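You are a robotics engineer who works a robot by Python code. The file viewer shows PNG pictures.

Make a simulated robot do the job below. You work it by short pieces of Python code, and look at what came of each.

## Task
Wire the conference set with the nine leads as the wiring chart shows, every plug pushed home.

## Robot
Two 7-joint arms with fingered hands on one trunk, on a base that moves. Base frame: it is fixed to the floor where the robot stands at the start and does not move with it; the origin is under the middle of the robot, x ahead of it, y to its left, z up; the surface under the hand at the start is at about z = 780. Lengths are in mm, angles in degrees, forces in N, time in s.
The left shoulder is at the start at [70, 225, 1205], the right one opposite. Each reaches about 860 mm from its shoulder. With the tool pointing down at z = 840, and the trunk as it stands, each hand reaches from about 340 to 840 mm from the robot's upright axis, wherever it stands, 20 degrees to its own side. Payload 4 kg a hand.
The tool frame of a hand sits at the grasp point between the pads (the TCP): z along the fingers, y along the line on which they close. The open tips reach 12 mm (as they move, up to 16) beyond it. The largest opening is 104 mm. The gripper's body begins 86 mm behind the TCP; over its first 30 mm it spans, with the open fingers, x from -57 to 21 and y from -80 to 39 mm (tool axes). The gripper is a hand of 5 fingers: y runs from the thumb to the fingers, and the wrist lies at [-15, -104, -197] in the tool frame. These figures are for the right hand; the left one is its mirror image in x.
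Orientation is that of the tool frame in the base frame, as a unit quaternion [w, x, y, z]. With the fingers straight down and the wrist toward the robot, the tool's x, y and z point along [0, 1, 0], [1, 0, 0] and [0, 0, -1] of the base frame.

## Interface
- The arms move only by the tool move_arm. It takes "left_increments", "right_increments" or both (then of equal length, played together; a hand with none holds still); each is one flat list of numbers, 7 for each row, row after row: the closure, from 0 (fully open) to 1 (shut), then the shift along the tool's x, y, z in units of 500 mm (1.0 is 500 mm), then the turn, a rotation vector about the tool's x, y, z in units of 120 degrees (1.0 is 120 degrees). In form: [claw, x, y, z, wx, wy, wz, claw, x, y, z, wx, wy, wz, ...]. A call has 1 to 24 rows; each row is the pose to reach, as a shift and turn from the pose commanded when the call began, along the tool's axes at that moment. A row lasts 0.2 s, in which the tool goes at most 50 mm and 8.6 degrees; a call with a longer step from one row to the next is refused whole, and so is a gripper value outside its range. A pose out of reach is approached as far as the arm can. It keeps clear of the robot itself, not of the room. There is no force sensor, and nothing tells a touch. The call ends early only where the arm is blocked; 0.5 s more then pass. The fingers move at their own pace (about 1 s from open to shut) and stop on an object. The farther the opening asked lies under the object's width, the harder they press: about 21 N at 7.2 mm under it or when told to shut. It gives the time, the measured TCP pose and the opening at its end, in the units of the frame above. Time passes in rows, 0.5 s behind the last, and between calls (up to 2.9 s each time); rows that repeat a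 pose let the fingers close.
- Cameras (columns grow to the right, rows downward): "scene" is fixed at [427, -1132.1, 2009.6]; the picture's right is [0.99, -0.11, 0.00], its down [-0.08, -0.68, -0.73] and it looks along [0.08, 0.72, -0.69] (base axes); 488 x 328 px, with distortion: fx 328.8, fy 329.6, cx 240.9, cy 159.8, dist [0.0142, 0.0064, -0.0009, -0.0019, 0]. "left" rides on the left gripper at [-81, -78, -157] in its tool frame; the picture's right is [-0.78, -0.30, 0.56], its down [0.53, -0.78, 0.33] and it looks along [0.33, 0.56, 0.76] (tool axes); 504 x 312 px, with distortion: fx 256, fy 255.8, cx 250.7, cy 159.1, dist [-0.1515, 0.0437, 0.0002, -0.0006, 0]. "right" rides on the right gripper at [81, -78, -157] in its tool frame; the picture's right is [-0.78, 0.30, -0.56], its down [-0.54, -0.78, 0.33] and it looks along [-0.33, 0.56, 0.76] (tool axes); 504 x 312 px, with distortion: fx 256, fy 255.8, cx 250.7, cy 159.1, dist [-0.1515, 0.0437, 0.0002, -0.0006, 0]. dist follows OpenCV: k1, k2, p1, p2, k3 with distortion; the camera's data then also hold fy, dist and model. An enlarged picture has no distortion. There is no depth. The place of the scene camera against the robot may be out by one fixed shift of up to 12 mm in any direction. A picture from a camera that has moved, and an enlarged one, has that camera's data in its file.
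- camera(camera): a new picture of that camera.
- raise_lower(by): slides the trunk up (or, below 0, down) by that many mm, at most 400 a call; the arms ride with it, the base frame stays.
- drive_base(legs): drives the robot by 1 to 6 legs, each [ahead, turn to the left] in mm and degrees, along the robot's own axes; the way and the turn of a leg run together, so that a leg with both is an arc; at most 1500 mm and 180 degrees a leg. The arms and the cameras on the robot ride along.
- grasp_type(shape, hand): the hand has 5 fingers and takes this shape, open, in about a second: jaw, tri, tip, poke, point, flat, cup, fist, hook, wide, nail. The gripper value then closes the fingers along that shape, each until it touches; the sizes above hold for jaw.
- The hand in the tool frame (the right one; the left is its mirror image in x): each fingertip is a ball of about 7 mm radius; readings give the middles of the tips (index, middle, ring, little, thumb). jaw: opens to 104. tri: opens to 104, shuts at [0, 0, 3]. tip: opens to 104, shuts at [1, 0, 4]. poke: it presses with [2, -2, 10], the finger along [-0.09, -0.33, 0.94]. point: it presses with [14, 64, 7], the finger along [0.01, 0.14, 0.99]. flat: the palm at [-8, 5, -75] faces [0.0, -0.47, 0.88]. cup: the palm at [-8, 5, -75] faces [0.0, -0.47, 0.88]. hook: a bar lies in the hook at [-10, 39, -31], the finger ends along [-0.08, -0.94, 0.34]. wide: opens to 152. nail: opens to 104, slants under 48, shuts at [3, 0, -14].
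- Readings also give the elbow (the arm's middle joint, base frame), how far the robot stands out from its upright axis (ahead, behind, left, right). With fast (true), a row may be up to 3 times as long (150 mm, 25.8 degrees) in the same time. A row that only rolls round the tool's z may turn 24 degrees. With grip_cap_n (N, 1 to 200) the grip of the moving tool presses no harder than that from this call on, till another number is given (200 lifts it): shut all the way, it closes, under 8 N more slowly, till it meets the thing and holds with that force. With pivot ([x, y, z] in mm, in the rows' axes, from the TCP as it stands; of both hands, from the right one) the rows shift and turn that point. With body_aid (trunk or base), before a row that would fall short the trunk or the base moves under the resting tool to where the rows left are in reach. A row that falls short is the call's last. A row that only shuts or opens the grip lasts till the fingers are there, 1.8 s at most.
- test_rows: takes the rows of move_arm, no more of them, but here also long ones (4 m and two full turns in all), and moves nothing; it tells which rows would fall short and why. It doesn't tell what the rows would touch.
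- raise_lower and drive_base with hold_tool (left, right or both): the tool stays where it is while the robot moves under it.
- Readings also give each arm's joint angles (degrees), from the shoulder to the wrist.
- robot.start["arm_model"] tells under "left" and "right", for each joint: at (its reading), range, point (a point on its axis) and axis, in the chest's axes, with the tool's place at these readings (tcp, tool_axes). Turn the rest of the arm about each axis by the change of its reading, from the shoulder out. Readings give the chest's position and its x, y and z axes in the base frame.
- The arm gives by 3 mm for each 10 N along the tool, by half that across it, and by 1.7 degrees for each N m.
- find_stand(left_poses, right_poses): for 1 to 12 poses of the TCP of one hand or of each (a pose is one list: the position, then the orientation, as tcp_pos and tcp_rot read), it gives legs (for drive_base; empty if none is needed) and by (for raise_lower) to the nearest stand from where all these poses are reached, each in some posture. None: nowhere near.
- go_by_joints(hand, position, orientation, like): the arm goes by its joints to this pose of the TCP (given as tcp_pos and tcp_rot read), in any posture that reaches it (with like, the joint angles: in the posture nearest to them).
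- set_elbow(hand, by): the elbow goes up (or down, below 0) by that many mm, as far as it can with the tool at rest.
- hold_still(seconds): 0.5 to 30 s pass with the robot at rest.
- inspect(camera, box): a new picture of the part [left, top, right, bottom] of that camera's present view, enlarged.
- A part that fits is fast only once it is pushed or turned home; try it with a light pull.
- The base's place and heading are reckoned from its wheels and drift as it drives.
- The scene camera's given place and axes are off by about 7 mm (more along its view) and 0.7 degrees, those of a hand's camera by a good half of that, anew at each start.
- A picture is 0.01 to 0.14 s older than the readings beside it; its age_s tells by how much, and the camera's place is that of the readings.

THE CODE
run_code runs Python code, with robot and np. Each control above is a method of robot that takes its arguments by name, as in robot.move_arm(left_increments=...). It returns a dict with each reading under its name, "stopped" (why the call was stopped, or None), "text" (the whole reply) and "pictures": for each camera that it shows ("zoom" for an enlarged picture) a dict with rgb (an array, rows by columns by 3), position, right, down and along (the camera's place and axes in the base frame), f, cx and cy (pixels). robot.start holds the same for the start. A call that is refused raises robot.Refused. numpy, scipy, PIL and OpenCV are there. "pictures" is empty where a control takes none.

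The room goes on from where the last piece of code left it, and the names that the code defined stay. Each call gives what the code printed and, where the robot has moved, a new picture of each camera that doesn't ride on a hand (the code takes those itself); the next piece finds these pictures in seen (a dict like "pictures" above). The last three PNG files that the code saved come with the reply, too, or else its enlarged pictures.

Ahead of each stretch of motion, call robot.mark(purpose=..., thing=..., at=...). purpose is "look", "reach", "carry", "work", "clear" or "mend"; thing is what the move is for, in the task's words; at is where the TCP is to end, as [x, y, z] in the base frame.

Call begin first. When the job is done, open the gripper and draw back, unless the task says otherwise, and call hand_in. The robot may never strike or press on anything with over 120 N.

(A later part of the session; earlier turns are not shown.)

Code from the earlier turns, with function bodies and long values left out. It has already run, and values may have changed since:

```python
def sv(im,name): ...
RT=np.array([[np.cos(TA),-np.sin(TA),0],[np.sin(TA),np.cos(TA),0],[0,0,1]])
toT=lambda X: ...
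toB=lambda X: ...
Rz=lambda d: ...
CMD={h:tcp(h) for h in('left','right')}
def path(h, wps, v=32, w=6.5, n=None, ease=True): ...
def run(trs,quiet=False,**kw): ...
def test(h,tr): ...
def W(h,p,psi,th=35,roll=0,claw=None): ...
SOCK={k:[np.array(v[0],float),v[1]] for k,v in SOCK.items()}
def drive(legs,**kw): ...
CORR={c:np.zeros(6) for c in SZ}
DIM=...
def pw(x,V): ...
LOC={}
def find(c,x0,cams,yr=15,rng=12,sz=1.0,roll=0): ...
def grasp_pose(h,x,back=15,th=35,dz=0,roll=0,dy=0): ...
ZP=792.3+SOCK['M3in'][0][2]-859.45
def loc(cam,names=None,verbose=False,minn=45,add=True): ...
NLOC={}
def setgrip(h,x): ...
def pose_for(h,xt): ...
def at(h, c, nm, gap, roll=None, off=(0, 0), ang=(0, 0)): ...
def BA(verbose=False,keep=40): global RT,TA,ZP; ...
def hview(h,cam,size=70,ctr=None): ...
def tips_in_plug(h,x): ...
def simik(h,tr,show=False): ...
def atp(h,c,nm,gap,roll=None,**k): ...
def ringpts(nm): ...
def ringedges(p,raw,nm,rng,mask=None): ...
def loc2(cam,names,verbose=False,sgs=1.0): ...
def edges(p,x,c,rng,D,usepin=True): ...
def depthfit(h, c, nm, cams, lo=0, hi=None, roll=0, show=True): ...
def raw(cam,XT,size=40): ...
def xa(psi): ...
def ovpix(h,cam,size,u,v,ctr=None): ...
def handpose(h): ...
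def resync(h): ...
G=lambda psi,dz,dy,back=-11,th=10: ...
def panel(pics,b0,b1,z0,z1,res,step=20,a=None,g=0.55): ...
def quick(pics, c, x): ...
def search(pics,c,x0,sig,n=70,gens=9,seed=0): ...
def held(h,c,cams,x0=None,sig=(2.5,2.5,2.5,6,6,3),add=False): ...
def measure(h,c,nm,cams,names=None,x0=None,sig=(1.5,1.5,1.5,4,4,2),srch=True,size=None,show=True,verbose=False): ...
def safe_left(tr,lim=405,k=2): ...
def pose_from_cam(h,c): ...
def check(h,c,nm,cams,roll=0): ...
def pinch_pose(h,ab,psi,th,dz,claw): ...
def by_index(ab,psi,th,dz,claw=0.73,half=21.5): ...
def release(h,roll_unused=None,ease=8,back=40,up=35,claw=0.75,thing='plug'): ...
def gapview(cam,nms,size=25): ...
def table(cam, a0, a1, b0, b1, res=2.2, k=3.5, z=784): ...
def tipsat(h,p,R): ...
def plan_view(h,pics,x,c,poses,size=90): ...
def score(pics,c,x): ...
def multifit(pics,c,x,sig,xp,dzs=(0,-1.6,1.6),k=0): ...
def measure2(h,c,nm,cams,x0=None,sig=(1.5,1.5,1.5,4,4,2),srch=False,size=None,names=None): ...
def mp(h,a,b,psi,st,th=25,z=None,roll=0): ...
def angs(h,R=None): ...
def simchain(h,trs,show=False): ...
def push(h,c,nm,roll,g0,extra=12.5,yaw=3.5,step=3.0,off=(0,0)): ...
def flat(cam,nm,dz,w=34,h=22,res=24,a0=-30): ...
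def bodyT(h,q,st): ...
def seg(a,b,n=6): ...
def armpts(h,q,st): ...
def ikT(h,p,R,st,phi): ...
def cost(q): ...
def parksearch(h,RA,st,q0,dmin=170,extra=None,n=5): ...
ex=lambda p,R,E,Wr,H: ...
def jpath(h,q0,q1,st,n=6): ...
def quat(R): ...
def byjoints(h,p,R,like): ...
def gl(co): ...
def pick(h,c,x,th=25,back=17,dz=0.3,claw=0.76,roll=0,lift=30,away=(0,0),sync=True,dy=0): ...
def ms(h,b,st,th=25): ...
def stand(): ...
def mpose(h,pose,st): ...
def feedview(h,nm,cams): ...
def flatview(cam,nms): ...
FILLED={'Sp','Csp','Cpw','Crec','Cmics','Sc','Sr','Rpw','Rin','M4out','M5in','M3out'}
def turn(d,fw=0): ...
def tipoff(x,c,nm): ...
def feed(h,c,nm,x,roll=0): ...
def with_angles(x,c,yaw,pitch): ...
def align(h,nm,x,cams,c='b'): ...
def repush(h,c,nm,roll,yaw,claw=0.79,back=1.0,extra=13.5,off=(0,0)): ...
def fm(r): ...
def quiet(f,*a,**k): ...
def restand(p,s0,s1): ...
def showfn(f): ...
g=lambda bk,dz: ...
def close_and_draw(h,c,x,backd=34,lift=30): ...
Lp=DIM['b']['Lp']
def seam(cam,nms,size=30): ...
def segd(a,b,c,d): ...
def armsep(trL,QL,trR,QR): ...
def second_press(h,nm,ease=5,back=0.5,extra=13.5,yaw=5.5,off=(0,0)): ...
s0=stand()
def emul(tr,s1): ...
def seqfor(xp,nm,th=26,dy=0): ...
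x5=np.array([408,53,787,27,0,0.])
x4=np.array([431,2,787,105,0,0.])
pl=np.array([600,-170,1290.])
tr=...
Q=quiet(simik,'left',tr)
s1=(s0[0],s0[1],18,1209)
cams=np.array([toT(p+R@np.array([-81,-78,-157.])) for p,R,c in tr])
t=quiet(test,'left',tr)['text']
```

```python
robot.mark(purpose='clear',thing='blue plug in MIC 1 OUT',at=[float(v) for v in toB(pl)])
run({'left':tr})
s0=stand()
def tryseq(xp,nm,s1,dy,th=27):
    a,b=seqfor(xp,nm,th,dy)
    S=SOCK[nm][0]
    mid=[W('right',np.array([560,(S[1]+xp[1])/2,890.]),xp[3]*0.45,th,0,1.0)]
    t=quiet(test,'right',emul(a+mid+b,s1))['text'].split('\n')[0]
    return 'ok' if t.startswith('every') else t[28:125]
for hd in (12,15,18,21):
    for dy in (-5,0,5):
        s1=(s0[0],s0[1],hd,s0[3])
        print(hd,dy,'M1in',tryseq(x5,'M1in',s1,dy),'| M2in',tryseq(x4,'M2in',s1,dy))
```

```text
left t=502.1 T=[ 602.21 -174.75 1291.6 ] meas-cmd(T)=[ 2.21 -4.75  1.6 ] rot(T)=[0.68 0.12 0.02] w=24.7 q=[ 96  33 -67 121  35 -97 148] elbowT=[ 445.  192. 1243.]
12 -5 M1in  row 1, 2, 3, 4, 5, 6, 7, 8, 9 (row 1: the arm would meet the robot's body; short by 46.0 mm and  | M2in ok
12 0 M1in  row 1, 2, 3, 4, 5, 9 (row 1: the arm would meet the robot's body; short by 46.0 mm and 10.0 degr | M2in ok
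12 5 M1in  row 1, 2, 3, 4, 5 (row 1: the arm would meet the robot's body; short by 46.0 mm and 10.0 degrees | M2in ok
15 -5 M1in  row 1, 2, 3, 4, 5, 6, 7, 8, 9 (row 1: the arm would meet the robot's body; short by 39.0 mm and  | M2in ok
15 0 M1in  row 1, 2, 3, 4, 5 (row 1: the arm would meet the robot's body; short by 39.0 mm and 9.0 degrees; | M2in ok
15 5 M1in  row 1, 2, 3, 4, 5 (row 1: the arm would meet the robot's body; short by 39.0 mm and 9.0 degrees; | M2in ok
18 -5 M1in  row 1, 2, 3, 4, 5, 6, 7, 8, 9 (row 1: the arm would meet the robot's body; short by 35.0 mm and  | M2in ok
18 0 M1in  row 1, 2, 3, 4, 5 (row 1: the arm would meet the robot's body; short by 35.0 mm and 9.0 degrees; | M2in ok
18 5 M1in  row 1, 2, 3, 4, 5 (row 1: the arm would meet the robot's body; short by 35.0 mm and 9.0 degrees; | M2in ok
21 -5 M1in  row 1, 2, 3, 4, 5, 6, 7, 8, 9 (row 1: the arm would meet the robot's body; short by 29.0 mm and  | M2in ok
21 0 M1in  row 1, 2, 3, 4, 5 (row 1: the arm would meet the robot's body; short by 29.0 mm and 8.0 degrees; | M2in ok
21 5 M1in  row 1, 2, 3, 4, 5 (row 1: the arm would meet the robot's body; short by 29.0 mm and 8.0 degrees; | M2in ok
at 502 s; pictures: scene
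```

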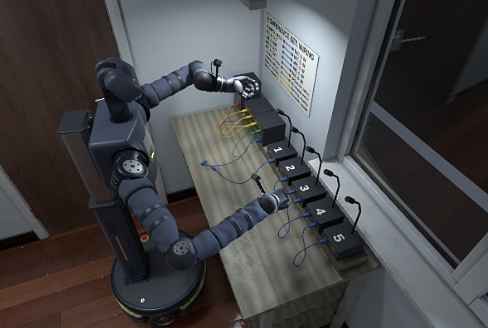

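```python
quiet(loc,'scene',add=False)
x5,i5=find('b',[408,53,ZP,27],['scene'],15,8); x4,i4=find('b',[431,0,ZP,105],['scene'],10,8)
sv(np.hstack(i5+i4),'a.png'); x5[4:]=0; x4[4:]=0
def tt(tr,s1):
    t=quiet(test,'right',emul(tr,s1))['text'].split('\n')[0]
    return 'ok' if t.startswith('every') else t[28:110]
for D in (150,220):
    b0=np.array([s0[0],s0[1]])-D*np.array([np.cos(np.radians(s0[2])),np.sin(np.radians(s0[2]))])
    for hd in (15,22,30):
        a,b=seqfor(x5,'M1in',26,0); s1=(b0[0],b0[1],hd,s0[3])
        print(D,b0.round(),hd,'pick',fm(mp('right',392,45,x5[3],s1)),tt(a,s1))
for bb in (-75,-55,-35):
    for hd in (2,6,10):
        s1=(28,bb,hd,s0[3])
        print(bb,hd,[tt(seqfor(x5,'M1in',26,dy)[1],s1)[:50] for dy in (-6,0,6)],[tt(sum(seqfor(x4,'M2in',26,dy),[]),s1)[:30] for dy in (-6,6)])
```

```text
plug [409.11  62.45 787.29  21.16   0.3    0.06] +- [0.49 1.07 0.98 2.01 1.81 1.99] [27, 12]
plug [430.76   1.17 786.99 108.51  -0.19   0.1 ] +- [0.31 1.04 0.98 0.9  1.25 1.77] [49, 29]
150 [-120. -105.] 15 pick    8 ok
150 [-120. -105.] 22 pick    4 ok
150 [-120. -105.] 30 pick   -- ok
220 [-189.  -93.] 15 pick   15 ok
220 [-189.  -93.] 22 pick   12 ok
220 [-189.  -93.] 30 pick    9 ok
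-75 2 [" row 3, 4, 5 (row 3: the arm would meet the robot'", ' row 5 (row 5: the arm is stretched; short by 12.0', 'ok'] ['ok', 'ok']
-75 6 [' row 5 (row 5: the arm is stretched; short by 10.0', 'ok', 'ok'] ['ok', 'ok']
-75 10 ['ok', 'ok', 'ok'] ['ok', 'ok']
-55 2 [" row 4, 5 (row 4: the arm would meet the robot's b", ' row 5 (row 5: the arm is stretched; short by 4.0 ', 'ok'] ['ok', 'ok']
-55 6 ['ok', 'ok', 'ok'] ['ok', 'ok']
-55 10 ['ok', 'ok', 'ok'] ['ok', 'ok']
-35 2 [' row 5 (row 5: the arm is stretched; short by 7.0 ', 'ok', 'ok'] ['ok', 'ok']
-35 6 ['ok', 'ok', 'ok'] ['ok', 'ok']
-35 10 ['ok', 'ok', 'ok'] ['ok', 'ok']
at 502 s; pictures: scene, a.png
```

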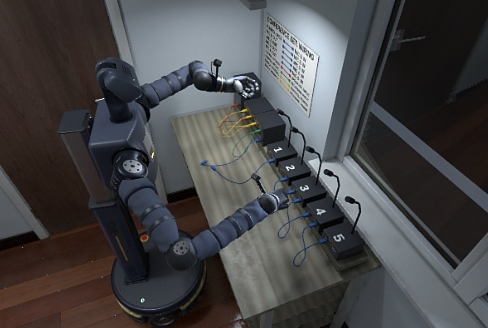

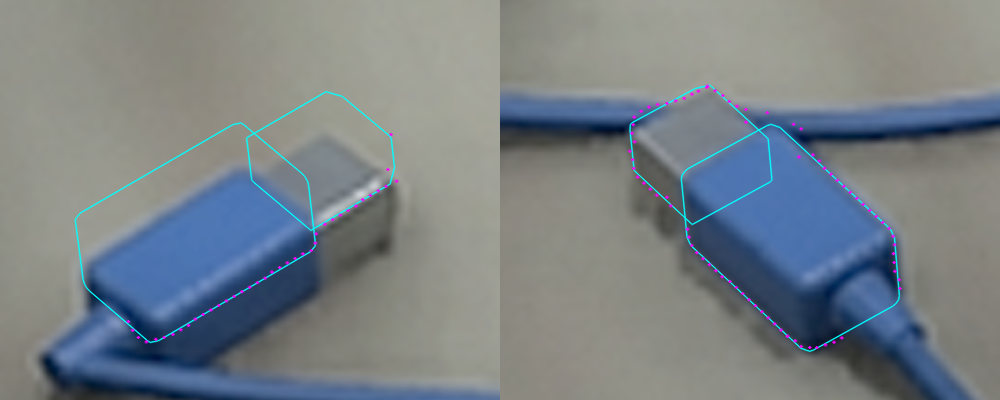

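```python
x5,i5=find('b',[407,53,ZP,24],['scene'],6,3)
sv(np.hstack(i5),'a.png')
sv(table('scene',350,480,-40,100,res=6,k=6),'b.png')
sv(table('right',350,480,-40,100,res=6,k=6),'c.png')
showfn(turn); showfn(drive); showfn(loc)
```

```text
plug [407.74  52.54 787.28  15.59  -0.52   0.18] +- [0.39 1.07 0.98 2.07 1.71 1.95] [36, 27]

2: 
3: drive fw, d build_list2 build_list1 call1 SOCK get_iter n swap build_list0 swap get_iter for_iter ->n, n FILLED contains_o pop_jump_i jump_backw n list_appen jump_backw end_for ->free ->n 
4: survey 'left' free False ('verbose',) call3 survey 'right' free False ('verbose',) call3 BA call0 print 'stand' np round stand call0 1 call2 call2 return_con 
None: swap 
3: swap ->n reraise

5: 
6: chest call0 unpack_seq ->o0, C0 upd robot drive_base () 'legs' legs build_map1 kw dict_merge call1 call1 ->r STAND 0 copy copy binary_sub 1 += swap swap -> 
7: CMD get_iter for_iter ->h tcp h call1 CMD h -> jump_backw end_for 
8: print r 'stopped' binary_sub ST 'robot x, y, heading' binary_sub ST 'stands out' binary_sub call3 status 'left' call1 status 'right' call1 r return_val

2: 
3: len OBS call1 ->n0 survey cam, names True False 20 minn ('add', 'verbose', 'half', 'minn') call6 unpack_seq ->ims, o OBS n0 None binary_sli ->os_ OBS n0 None build_slic2 delete_sub 
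4: os_ get_iter q swap build_list0 swap get_iter for_iter ->q abs o, q 'name' binary_sub binary_sub 'R' binary_sub 10.5 - call1 0.45 compare_op pop_jump_i jump_backw q list_appen jump_backw end_for swap ->q ->os_ 
5: CORR cam binary_sub ->d0 np zeros 6 call1 ->dd 
6: os_ to_bool extended_a pop_jump_i 
7: np array build_list0 (0.9, 0.9, 0.9, 0.15, 0.15, 0.15) list_exten call1 cam 'scene' compare_op pop_jump_i 0.3 jump_forwa 1 * ->sg 
8: d0 os_ sg build_tupl3 <code object res at 0x7f5374a151b0, file "code33", line 8> make_funct set_functi ->res 
9: least_squares res np zeros 6 call1 'soft_l1' ('loss',) call3 ->f_ np linalg norm f_ fun None -6 binary_sli reshape -1 2 call2 0.4 * 1 ('axis',) call2 ->e 
10: e max call0 1.2 compare_op pop_jump_i len os_ call1 1 compare_op pop_jump_i np abs f_ x sg / call1 max call0 3.5 compare_op pop_jump_i os_ pop int e argmax call0 call1 call1 extended_a jump_backw 
11: f_ x ->dd 
12: verbose to_bool pop_jump_i print cam 'loc on' os_ get_iter o swap build_list0 swap get_iter for_iter ->o, o 'name' binary_sub list_appen jump_backw end_for swap ->o dd os_ to_bool pop_jump_i 'res px %.2f' e max call0 % jump_forwa '' call5 
13: add to_bool pop_jump_i cam 'scene' compare_op pop_jump_i len os_ call1 1 compare_op pop_jump_i OBS extend os_ call1 
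14: d0 dd + LOC cam -> len os_ call1 NLOC cam -> d0 return_val 
None: swap 
4: swap ->q reraise 
None: swap 
12: swap ->o reraise
at 502 s; pictures: a.png, b.png, c.png
```

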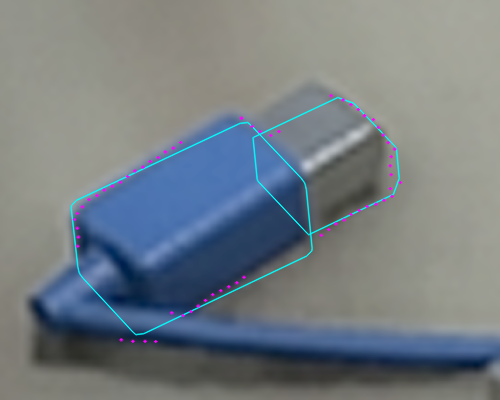

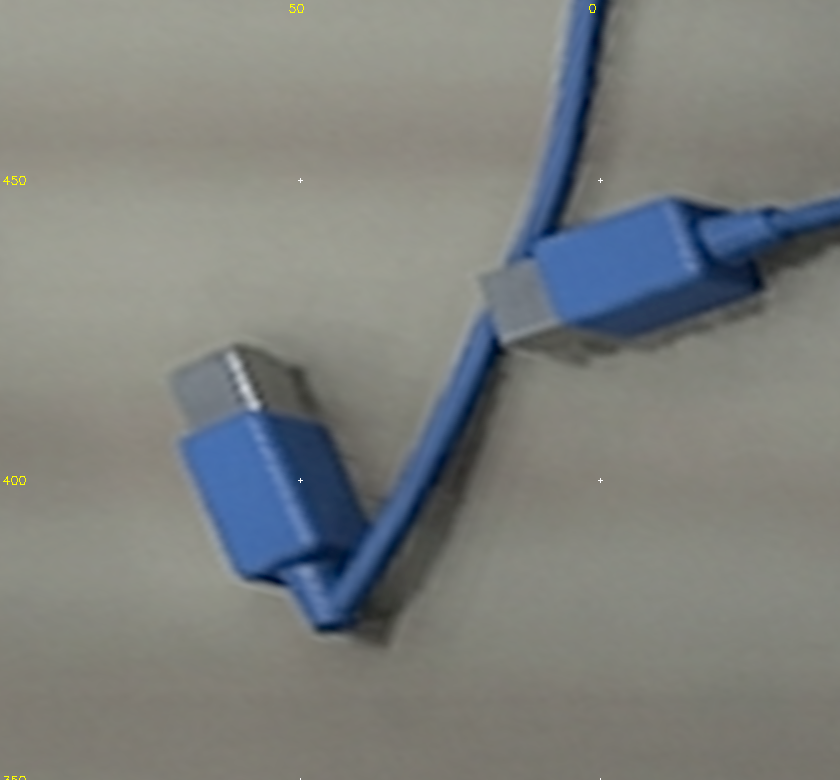

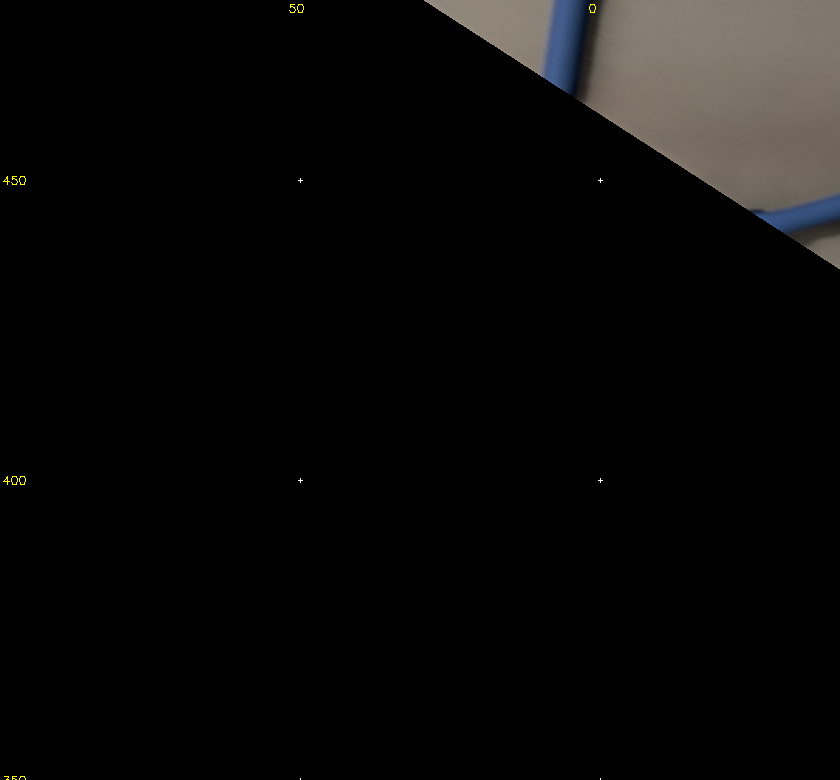

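```python
print(DIM['b'],ZP)
res=[]
for roll,z in ((0,ZP),(90,ZP+1.5)):
    xx_,ii=find('b',[407,54,z,24],['scene'],6,3,roll=roll)
    res+=ii
sv(np.hstack(res),'a.png')
```

```text
{'wb': 7.2, 'hb': 6.25, 'Lb': 25.0, 'wp': 5.95, 'hp': 3.65, 'Lp': 13.4} 787.2259349000485
plug [407.53  54.94 787.3   23.67  -0.35   0.01] +- [0.35 1.05 0.98 1.54 1.52 1.9 ] [50, 32]
plug [406.92  53.29 788.52  23.39  -0.04  89.71] +- [0.41 1.05 0.98 1.56 1.61 1.88] [50, 31]
at 502 s; pictures: a.png
```

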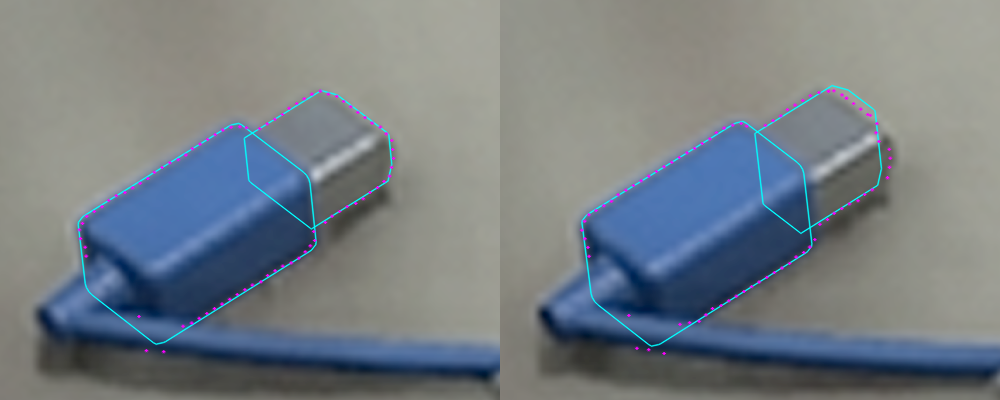

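```python
robot.mark(purpose='reach',thing='loose blue plug for MIC 2 IN',at=[float(v) for v in toB(np.array([436,-15,776.]))])
turn(12.5)
print({k:SOCK[k][0].round(1) for k in ('M1in','M2in')})
quiet(loc,'scene',add=False)
x4,i4=find('b',[431,1,ZP,108],['scene'],6,5); x4[4:]=0
sv(np.hstack(i4),'a.png')
p,R=grasp_pose('right',x4,18,26); ph=p+[0,0,26]
tr=path('right',[W('right',np.array([500,-150,900.]),109,29,0,0.76),(ph,R,0.76)])
Q=quiet(simik,'right',tr); print(len(tr),Q[:,:7].min(0).round(),Q[:,:7].max(0).round()); print(quiet(test,'right',tr)['text'][:22])
```

```text
None [59.5, -119.2, 16.7] [632.0, 270.0, 461.0, 585.0]
left t=503.4 T=[ 597.36  -46.71 1291.  ] meas-cmd(T)=[0. 0. 0.] rot(T)=[0. 0. 0.] w=24.7 q=[ 96  33 -67 121  35 -97 148] elbowT=[ 364.  279. 1244.]
right t=503.4 T=[ 604.97 -340.27  991.  ] meas-cmd(T)=[0. 0. 0.] rot(T)=[0. 0. 0.] w=23.8 q=[ 66  64 -68  94 104 -49  12] elbowT=[ 275. -631. 1148.]
chi2 719.4 TA 13.74 stands [ 1.78 -0.61 -0.24  1.91 -0.41 -0.51  2.08 -1.37 -0.33  2.5  -0.05 -0.34  2.29  0.77 -0.48  1.69  0.1  -0.37  8.46 -2.01 -0.27  7.84 -2.68 -0.26  7.65 -3.38
 -0.34  8.42 -2.48 -0.32 10.06 -2.5  -0.55  8.26 -2.88 -0.34 -0.82  1.85 -0.03] Cmics [720.06  43.14 854.03] len 559.7 worst rms 0.93
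left [-0.89 -1.69 -6.4  -0.08 -0.03 -0.13] +- [0.39 0.43 0.75 0.04 0.04 0.05]
right [-1.57  3.73  4.5  -0.18 -0.34 -0.33] +- [0.47 0.42 0.76 0.05 0.04 0.05]
scene [ 4.86 12.68 -6.62  0.21  0.01  0.64] +- [3.63 2.49 1.94 0.08 0.12 0.12]
stand [  29.3 -132.5    2.8 1204.4]
{'M1in': array([720.1, -73.9, 854. ]), 'M2in': array([ 720.1, -213.8,  854. ])}
plug [431.06   3.62 786.65 108.97  -0.09  -0.29] +- [0.31 1.03 0.98 0.9  1.23 1.76] [49, 28]
16 [ 44.  22. -85.  96.  16. -57.  15.] [ 66.  64. -68. 119. 102. -41.  85.]
every row is in reach
at 503 s; pictures: scene, a.png
```

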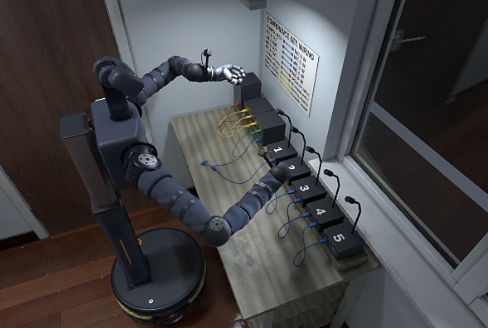

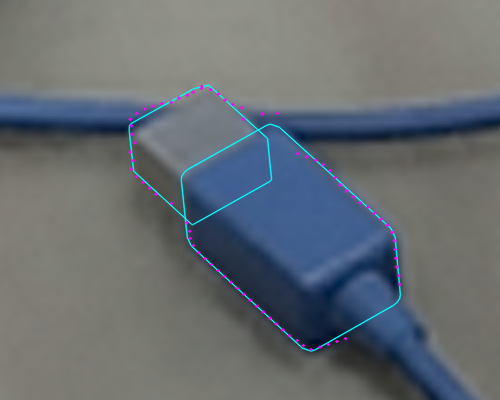

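```python
robot.mark(purpose='reach',thing='loose blue plug for MIC 2 IN',at=[float(v) for v in p])
run({'right':tr})
quiet(loc,'right',add=False); print(NLOC,ZP)
x,ims=find('b',list(x4[:4]),['right','scene'],4,4)
sv(np.hstack(ims),'a.png')
sv(table('right',350,500,-60,100,res=5,k=3),'b.png')
```

```text
right t=507.4 T=[435.43  -9.77 799.4 ] meas-cmd(T)=[ 0.27 -0.82 -0.11] rot(T)=[ 0.14 -0.04 -0.01] w=23.8 q=[ 43  22 -83 108  16 -57  84] elbowT=[ 328. -446.  977.]
{'right': 2, 'left': 0, 'scene': 16} 786.7203052209541
plug [429.99   0.68 787.08 110.52  -0.33   1.23] +- [0.24 0.14 0.58 0.81 1.63 1.41] [43, 37, 5, 0]
at 507 s; pictures: scene, a.png, b.png
```

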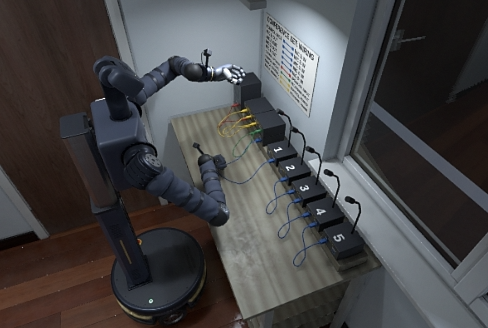

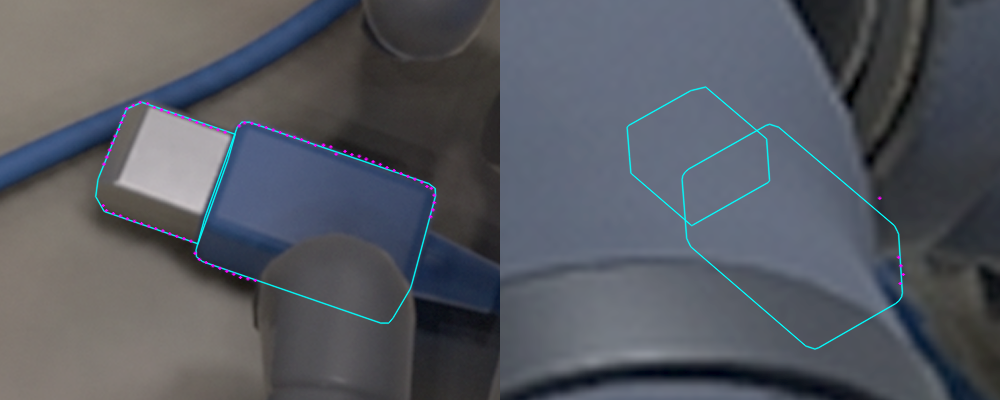

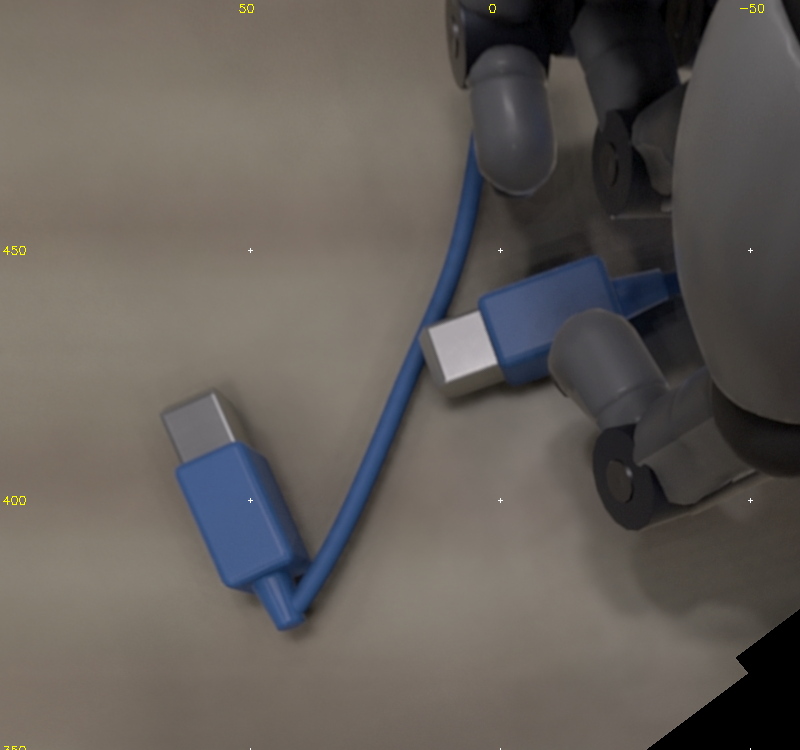

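```python
print((LOC['right']-CORR['right']).round(2))
x,_=find('b',list(x[:4]),['right'],3,3)
x5r,_=find('b',[407.5,55,ZP,24],['right'],5,4)
x=np.array([x[0],x[1],ZP+0.3,110,0,0])
pick('right','b',x,th=27,back=17.5,dz=0.6,lift=30,away=(6,-14))
xx,ims=held('right','b',['right'])
sv(np.hstack(ims),'a.png')
```

```text
[-0.9  -0.06 -1.81 -0.02  0.11 -0.17]
plug [429.87   0.62 787.43 110.65  -0.17   1.51] +- [0.25 0.12 0.58 0.93 1.81 1.43] [45, 35]
plug [407.02  55.05 786.15  24.62  -1.68  -0.92] +- [0.15 0.27 0.57 0.33 0.86 0.71] [65, 37]
right q min [ 41.  22. -84. 104.  14. -54.  83.] max [ 42.  22. -84. 107.  16. -51.  83.] elbow b max -449 z min 971 end [  41.   22.  -84.  104.   14.  -51.   83.  321. -449.  971.]
right t=509.0 T=[435.37 -11.71 774.6 ] meas-cmd(T)=[ 1.42 -0.53  0.41] rot(T)=[-0.09 -0.15 -0.37] w=13.7 q=[ 41  22 -84 104  14 -52  83] elbowT=[ 318. -448.  972.]
[3.9, 12.9, -13.2] [2.3, -15.2, -15.2]
right t=510.4 T=[442.22 -27.07 802.4 ] meas-cmd(T)=[ 2.27 -1.9  -1.79] rot(T)=[-0.02  0.09 -0.32] w=11.0 q=[ 44  25 -83 109  19 -54  83] elbowT=[ 331. -467.  987.]
plug [434.7  -13.23 816.58 106.78  -1.27  -0.38] +- [0.32 0.2  0.7  1.39 2.59 1.75] [50, 35] moved [-1.17  0.16  0.06 -3.22 -1.27 -0.38]
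tips in plug [-18.32 -15.39  -0.56 -20.47  11.04  -0.13]
at 510 s; pictures: scene, a.png
```

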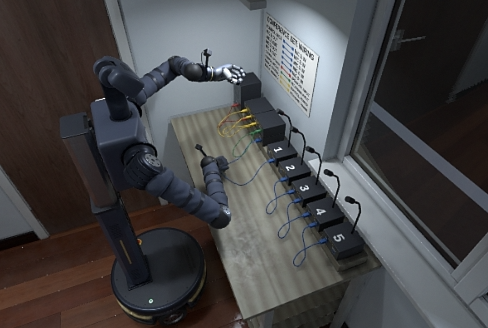

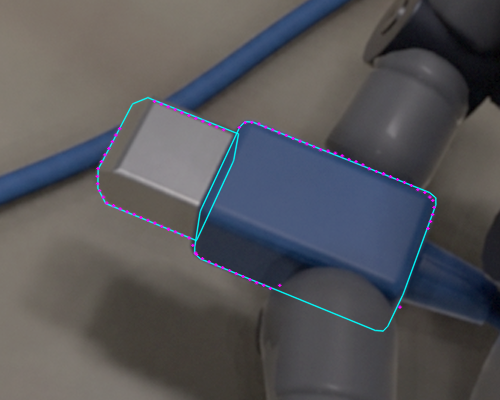

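```python
x=xx.copy(); x[4:]*=0.5; setgrip('right',x)
goal=atp('right','b','M2in',13,0)
tr=path('right',[W('right',np.array([495,-105,875.]),78,27,0,1.0),W('right',np.array([595,-195,888.]),28,27,0,1.0),atp('right','b','M2in',42,0,ang=(5,0)),goal])
Q=quiet(simik,'right',tr); print(len(tr),Q[:,:7].min(0).round(),Q[:,:7].max(0).round(),Q[-1].round())
t=quiet(test,'right',tr+[atp('right','b','M2in',-27,0,ang=(-8,0))])['text']; print(t[:100]); assert t.startswith('every')
robot.mark(purpose='carry',thing='blue lead to MIC 2 IN',at=[float(v) for v in goal[0]])
run({'right':tr})
x=measure2('right','b','M2in',['right','scene'],srch=True,sig=(2,2,2,5,4,2))
print(x)
```

```text
19 [  42.    5.  -82.   68.   -2. -110.   84.] [ 49.  29. -57. 121.  18. -56. 139.] [  49.    5.  -57.   68.   -2. -105.  139.  365. -351.  996.  570. -118. 1010.]
every row is in reach
right fingertips at the last pose, as now bent (base frame): [[750.0, -50.0, 8
right t=514.7 T=[ 680.9  -216.36  840.4 ] meas-cmd(T)=[ 0.03 -0.97 -1.09] rot(T)=[-0.21  0.27 -0.27] w=10.7 q=[  48    4  -56   67   -4 -105  138] elbowT=[ 364. -348.  994.]
starts [(121, np.float64(852.8)), (121, np.float64(852.8)), (102, np.float64(855.6))]
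all: plug [ 694.53 -215.8   852.79    1.02   -1.74    1.75] +- [0.08 0.09 0.17] tip [-12.17  -1.71  -1.64] edges [49, 38, 18, 36] rings [5, 6] moved [ 0.84 -1.95 -1.23  1.02 -1.74  1.75]
  tips in plug [-16.28 -12.75   1.83 -18.74  13.99   1.7 ]
[ 694.53 -215.8   852.79    1.02   -1.74    1.75]
at 515 s; pictures: scene, a.png
```

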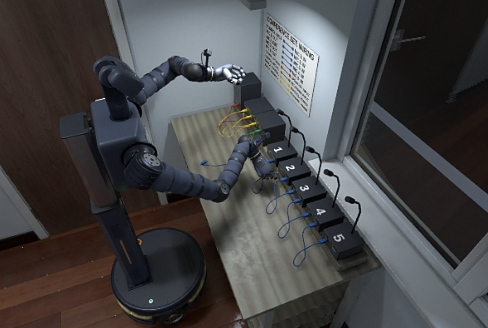

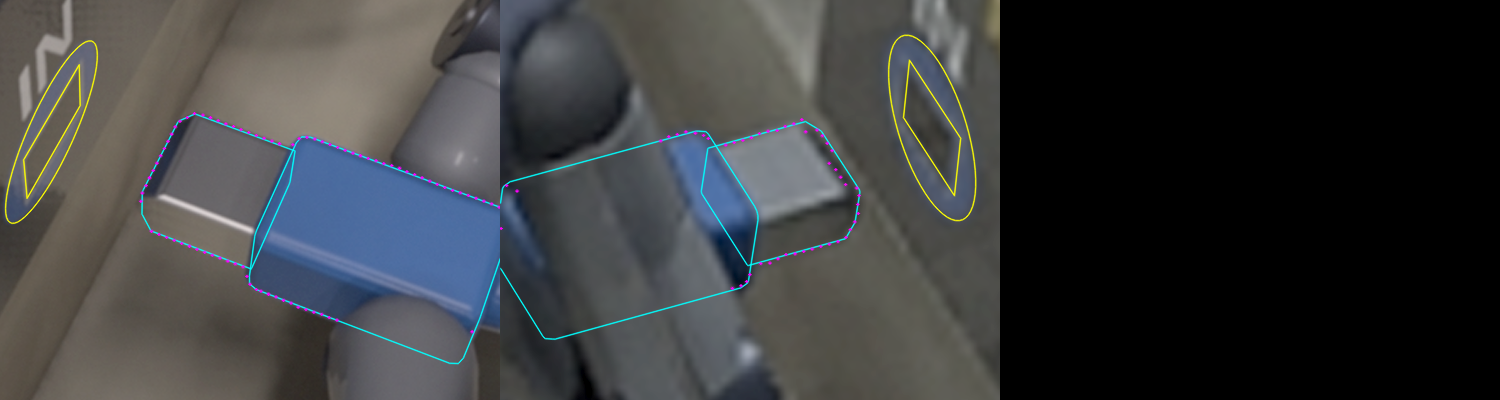

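```python
x2=x.copy(); x2[4]=-1.0; x2[5]=1.0
x=align('right','M2in',x2,['right','scene'])
print(x)
```

```text
right t=515.9 T=[ 692.13 -216.32  840.6 ] meas-cmd(T)=[ 1.09 -2.99 -1.88] rot(T)=[-0.07 -0.18  0.03] w=11.3 q=[  50    3  -56   64   -5 -103  139] elbowT=[ 365. -339. 1000.]
starts [(116, np.float64(854.6)), (118, np.float64(854.5)), (115, np.float64(854.6))]
all: plug [ 704.46 -214.32  854.54   -0.82   -1.93    1.25] +- [0.08 0.09 0.16] tip [-2.23 -0.67  0.07] edges [49, 40, 15, 36] rings [5, 7] moved [-0.02 -0.47  0.52 -0.82 -1.93  1.25]
  tips in plug [-15.52 -14.43  -0.51 -18.02  12.11  -0.  ]
right t=517.2 T=[ 699.16 -214.95  839.9 ] meas-cmd(T)=[-1.51 -1.74 -1.61] rot(T)=[-0.05  0.    0.02] w=11.3 q=[  50    2  -57   62   -7 -101  140] elbowT=[ 367. -338. 1002.]
[ 704.46 -214.32  854.54   -0.82   -1.93    1.25]
at 517 s; pictures: scene, a.png, b.png
```

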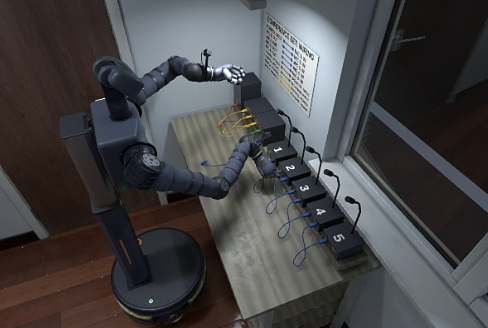

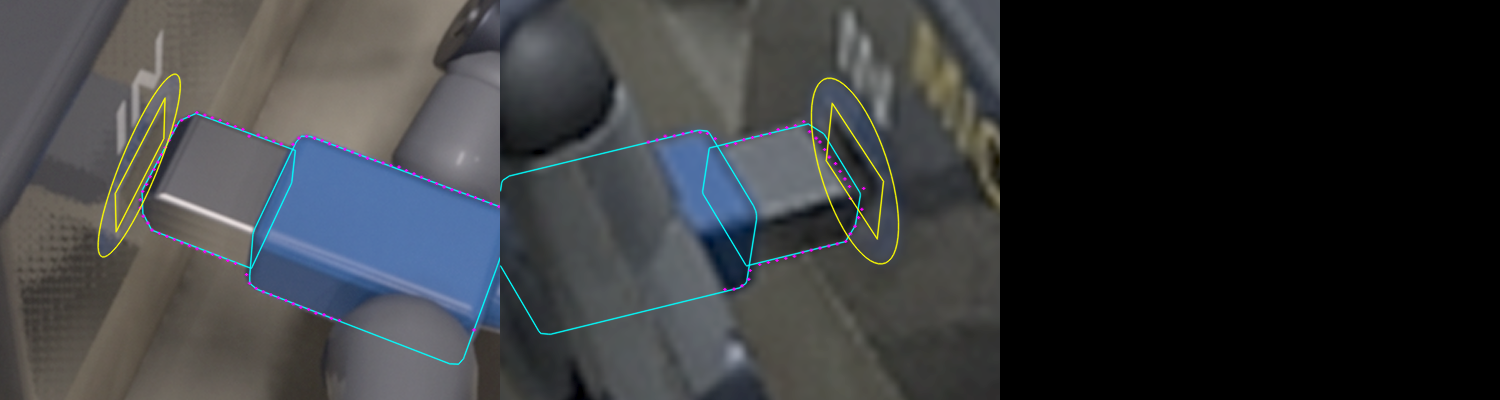

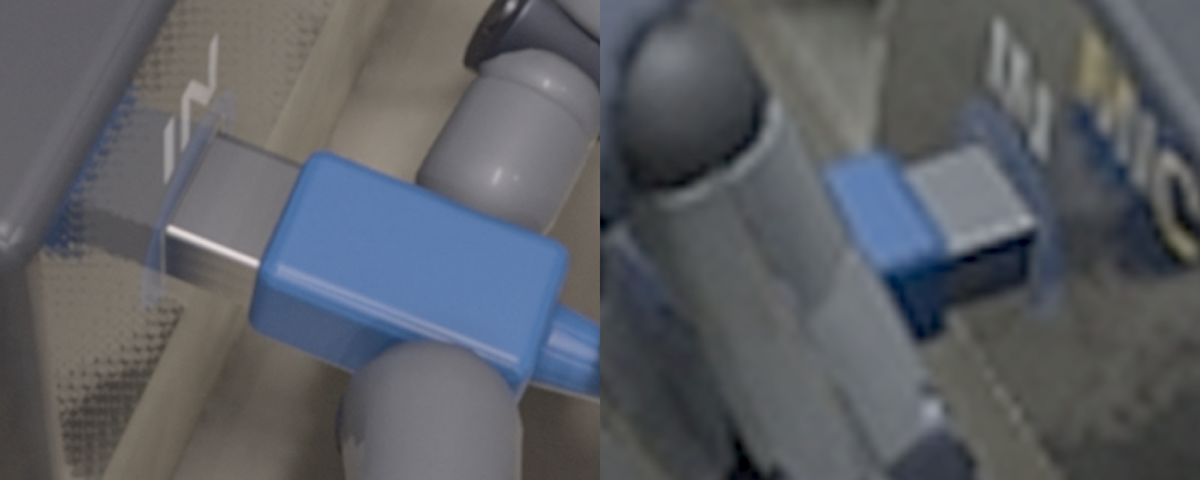

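```python
xx=measure2('right','b','M2in',['right','scene'],sig=(3,2,2,5,4,2))
depth=xx[0]+Lp-SOCK['M2in'][0][0]; print(depth)
if depth>3.5:
    push('right','b','M2in',0,-7,extra=13,yaw=5.5)
    a=raw('right',SOCK['M2in'][0]+[-10,0,2],size=45); b=raw('scene',SOCK['M2in'][0]+[-10,0,2],size=45)
    sv(np.hstack([a,b]),'b.png')
```

```text
starts [(84, np.float64(853.5)), (84, np.float64(853.5)), (81, np.float64(853.5))]
all: plug [ 710.87 -213.71  853.48   -1.26   -0.27    1.34] +- [0.13 0.1  0.17] tip [ 4.18 -0.15 -0.61] edges [49, 13, 14, 15] rings [4, 7] moved [-2.81  0.14 -0.54 -1.26 -0.27  1.34]
  tips in plug [-15.07 -13.64   0.35 -18.15  12.85   0.48]
4.185743212982857
right t=519.1 T=[ 715.77 -215.2   838.  ] meas-cmd(T)=[-4.42 -3.23 -3.51] rot(T)=[ 0.14 -0.02 -0.41] w=10.1 q=[ 55  -2 -59  49  -2 -99 145] elbowT=[ 382. -306. 1024.]
at 519 s; pictures: scene, a.png, b.png
```

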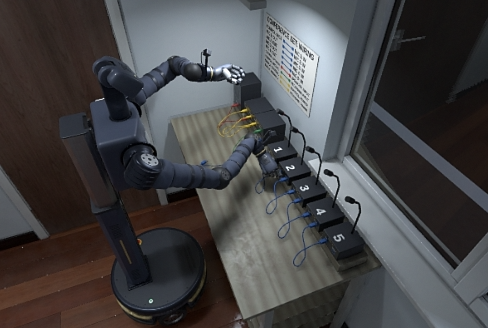

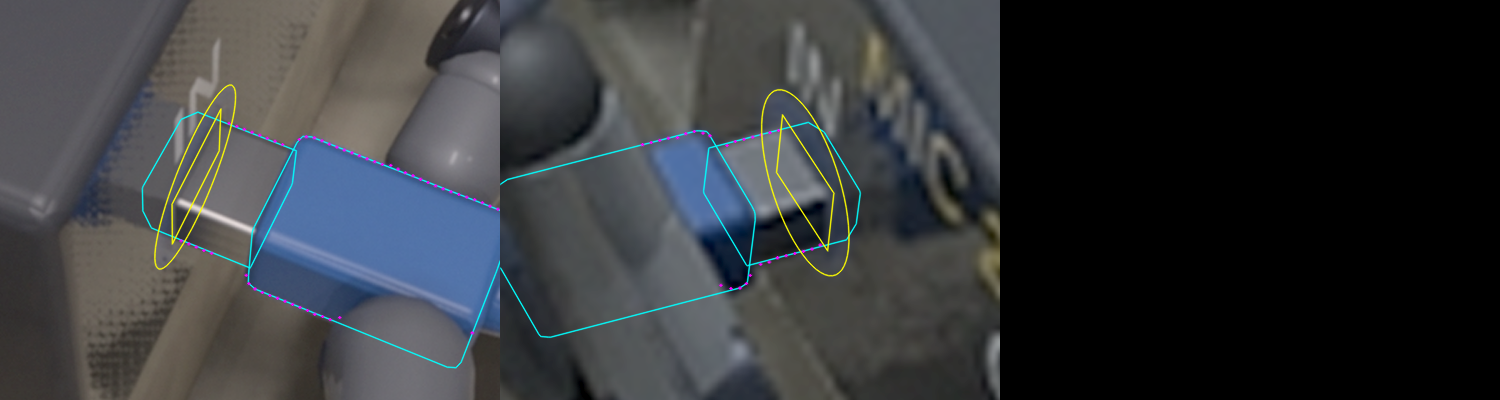

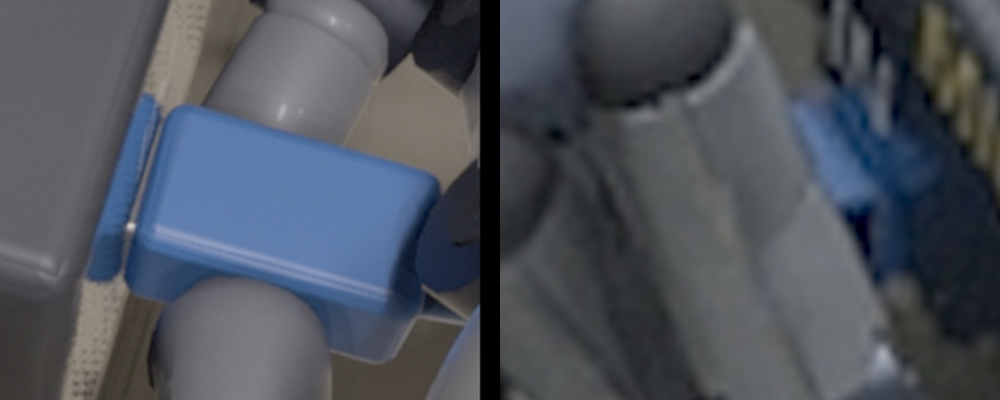

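```python
_=second_press('right','M2in',ease=5)
a=raw('right',SOCK['M2in'][0]+[-10,0,2],size=45); b=raw('scene',SOCK['M2in'][0]+[-10,0,2],size=45)
sv(np.hstack([a,b]),'b.png')
```

```text
every row is in reach
right fingertips at the last pose, as now bent (base frame): [[749.0, -48.0, 853.0], [713.0, -40.0
right t=522.6 T=[ 714.77 -213.41  839.6 ] meas-cmd(T)=[-5.42 -1.45 -1.91] rot(T)=[-0.45  0.17 -0.34] w=10.4 q=[  57   -1  -64   49    2 -100  147] elbowT=[ 391. -315. 1031.]
at 523 s; pictures: scene, b.png
```

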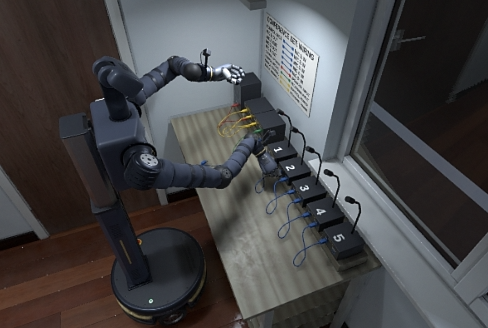

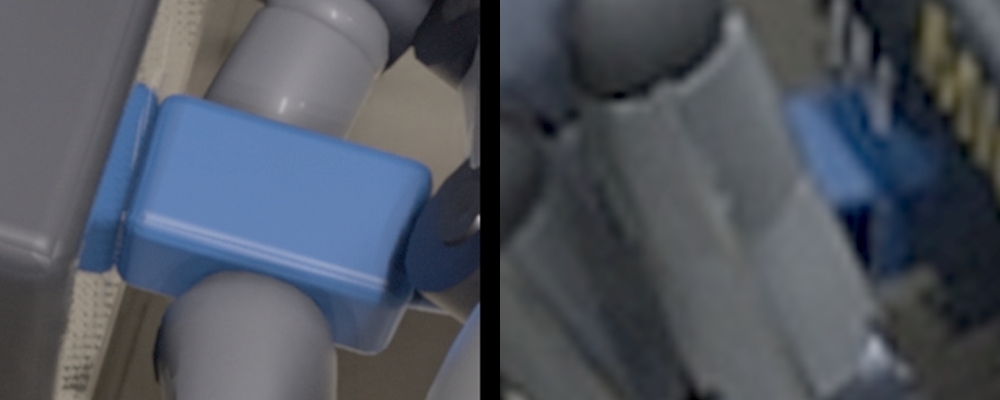

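```python
release('right',ease=6,back=34,up=28,claw=0.79,thing='blue plug in MIC 2 IN')
FILLED.add('M2in')
a=seam('right',['M1out','M2in','M2out'],size=24); b=seam('scene',['M1out','M2in','M2out'],size=40)
im=np.vstack([a,b]); im=(255*(im/255.)**0.7).astype(np.uint8); sv(im,'a.png')
flatview('right',['M2in','M1out'])
```

```text
right t=525.0 T=[ 681.46 -211.96  867.6 ] meas-cmd(T)=[ 1.27 -1.41 -1.87] rot(T)=[-0.45  0.07  0.02] w=20.5 q=[  54    4  -63   66    2 -111  147] elbowT=[ 382. -344. 1018.]
at 525 s; pictures: scene, a.png, b.png
```

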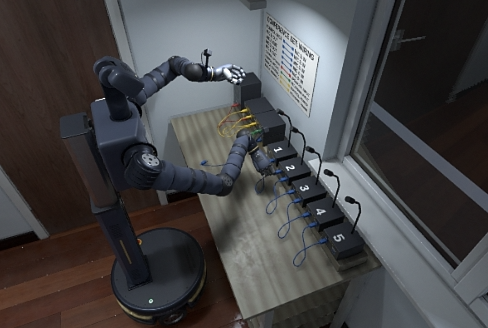

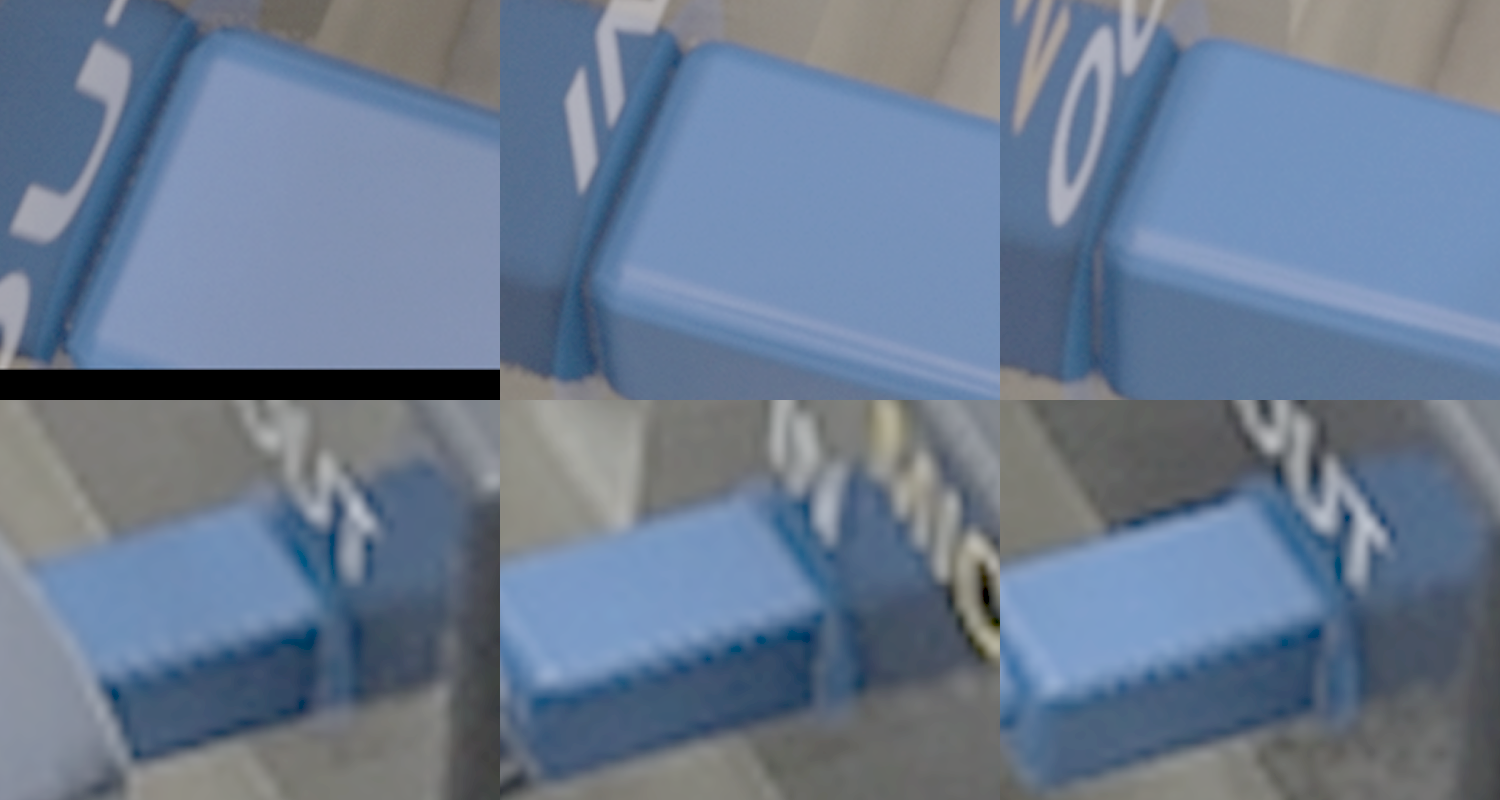

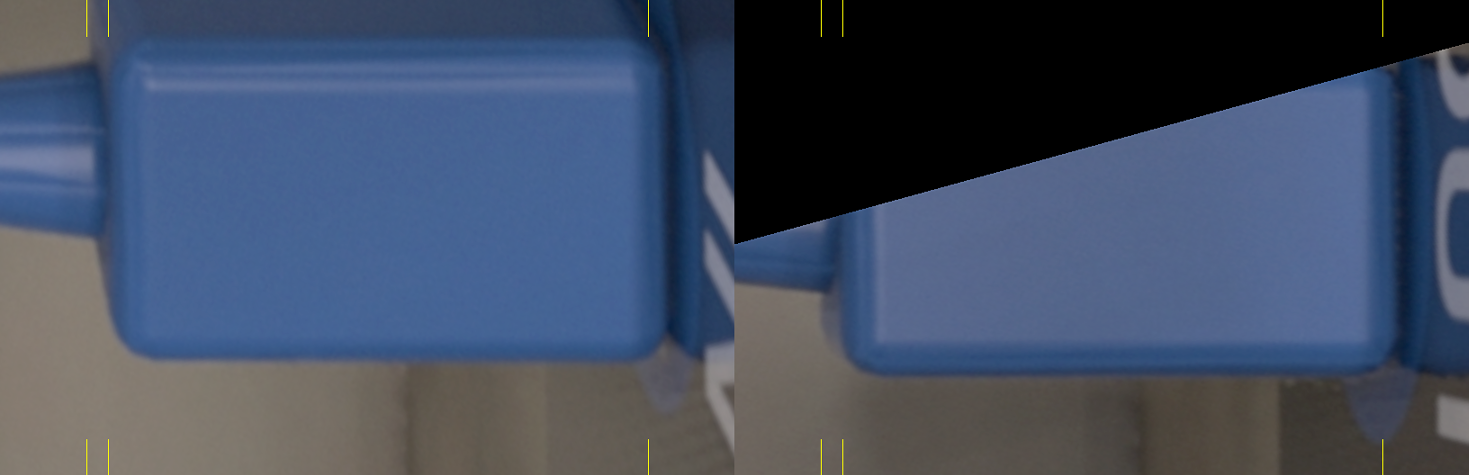

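```python
for nm in ('M2out','M2in','M1out'):
    check('right','b',nm,['right','scene'])
print(toT(CMD['right'][0]+CMD['right'][1]@np.array([81,-78,-157.])))
```

```text
M2out gap face-panel -0.47 +- 0.10 lat [0.55 0.06] ang [-0.37 -0.65  0.14] [63, 0, 56, 0]
M2in gap face-panel -0.36 +- 0.10 lat [0.87 0.18] ang [-0.25  0.05  1.17] [63, 0, 57, 0]
M1out gap face-panel -0.83 +- 0.21 lat [0.22 0.2 ] ang [0.11 0.56 0.2 ] [37, 0, 38, 0]
[ 673.88 -127.81 1043.85]
at 525 s; pictures: a.png
```

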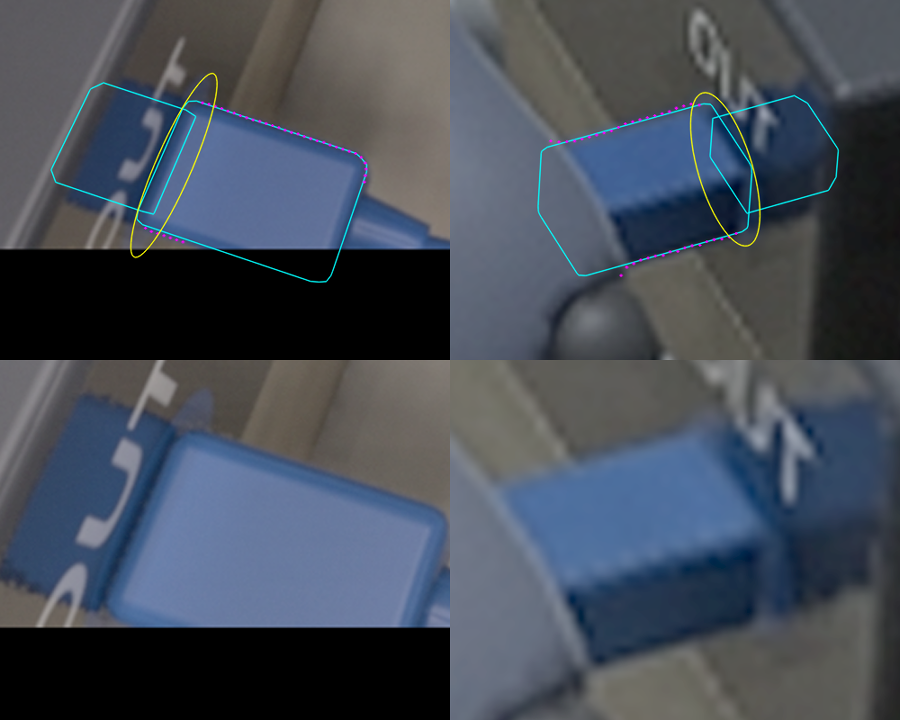

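```python
p,R=CMD['right'][0],CMD['right'][1]
e=toT(p)+[-45,8,40]
tr=path('right',[W('right',e,3,27,0,0.79)],v=25,ease=False)
print(len(tr),quiet(test,'right',tr)['text'][:22])
robot.mark(purpose='reach',thing='loose blue plug for MIC 1 IN',at=[float(v) for v in toB(np.array([395,50,776.]))])
run({'right':tr})
r=drive([[-182,-24],[0,42]])
print(np.round(stand(),1))
```

```text
3 every row is in reach

right t=526.1 T=[ 636.69 -203.49  907.1 ] meas-cmd(T)=[ 1.5  -0.94 -2.37] rot(T)=[ 0.01 -0.37 -0.16] w=20.8 q=[  68   13  -83   84   31 -115  160] elbowT=[ 415. -395. 1089.]
None [-120.4, -135.4, 34.2] [612.0, 270.0, 463.0, 345.0]
left t=530.1 T=[ 366.7   152.08 1291.7 ] meas-cmd(T)=[0. 0. 0.] rot(T)=[0. 0. 0.] w=24.7 q=[ 96  33 -67 121  35 -98 148] elbowT=[  50.  388. 1244.]
right t=530.1 T=[452.67  14.43 906.5 ] meas-cmd(T)=[0. 0. 0.] rot(T)=[0. 0. 0.] w=20.8 q=[  68   13  -83   83   31 -115  160] elbowT=[ 300. -238. 1087.]
[-147.8 -102.3   20.5 1205.4]
at 530 s; pictures: scene
```

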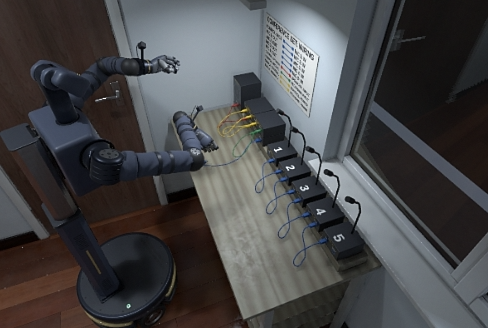

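```python
LOC['right']=CORR['right'].copy(); LOC['left']=CORR['left'].copy()
sv(table('right',330,560,-80,140,res=3.5,k=3),'b.png')
sv(table('left',330,760,-250,200,res=2,k=3),'c.png')
try:
    x5,ims=find('b',[407,55,ZP,24],['right'],8,8); sv(np.hstack(ims),'a.png')
except Exception as e: print(e)
```

```text
Traceback (most recent call last):
  File "code271", line 2, in <module>
    sv(table('right',330,560,-80,140,res=3.5,k=3),'b.png')
    ~~^^^^^^^^^^^^^^^^^^^^^^^^^^^^^^^^^^^^^^^^^^^^^^^^^^^^
  File "code3", line 55, in sv
    def sv(im,name): Image.fromarray(im).save(name)
                     ~~~~~~~~~~~~~~~^^^^
AttributeError: 'NoneType' object has no attribute '__array_interface__'
at 530 s; pictures: none, as the robot has not moved
```

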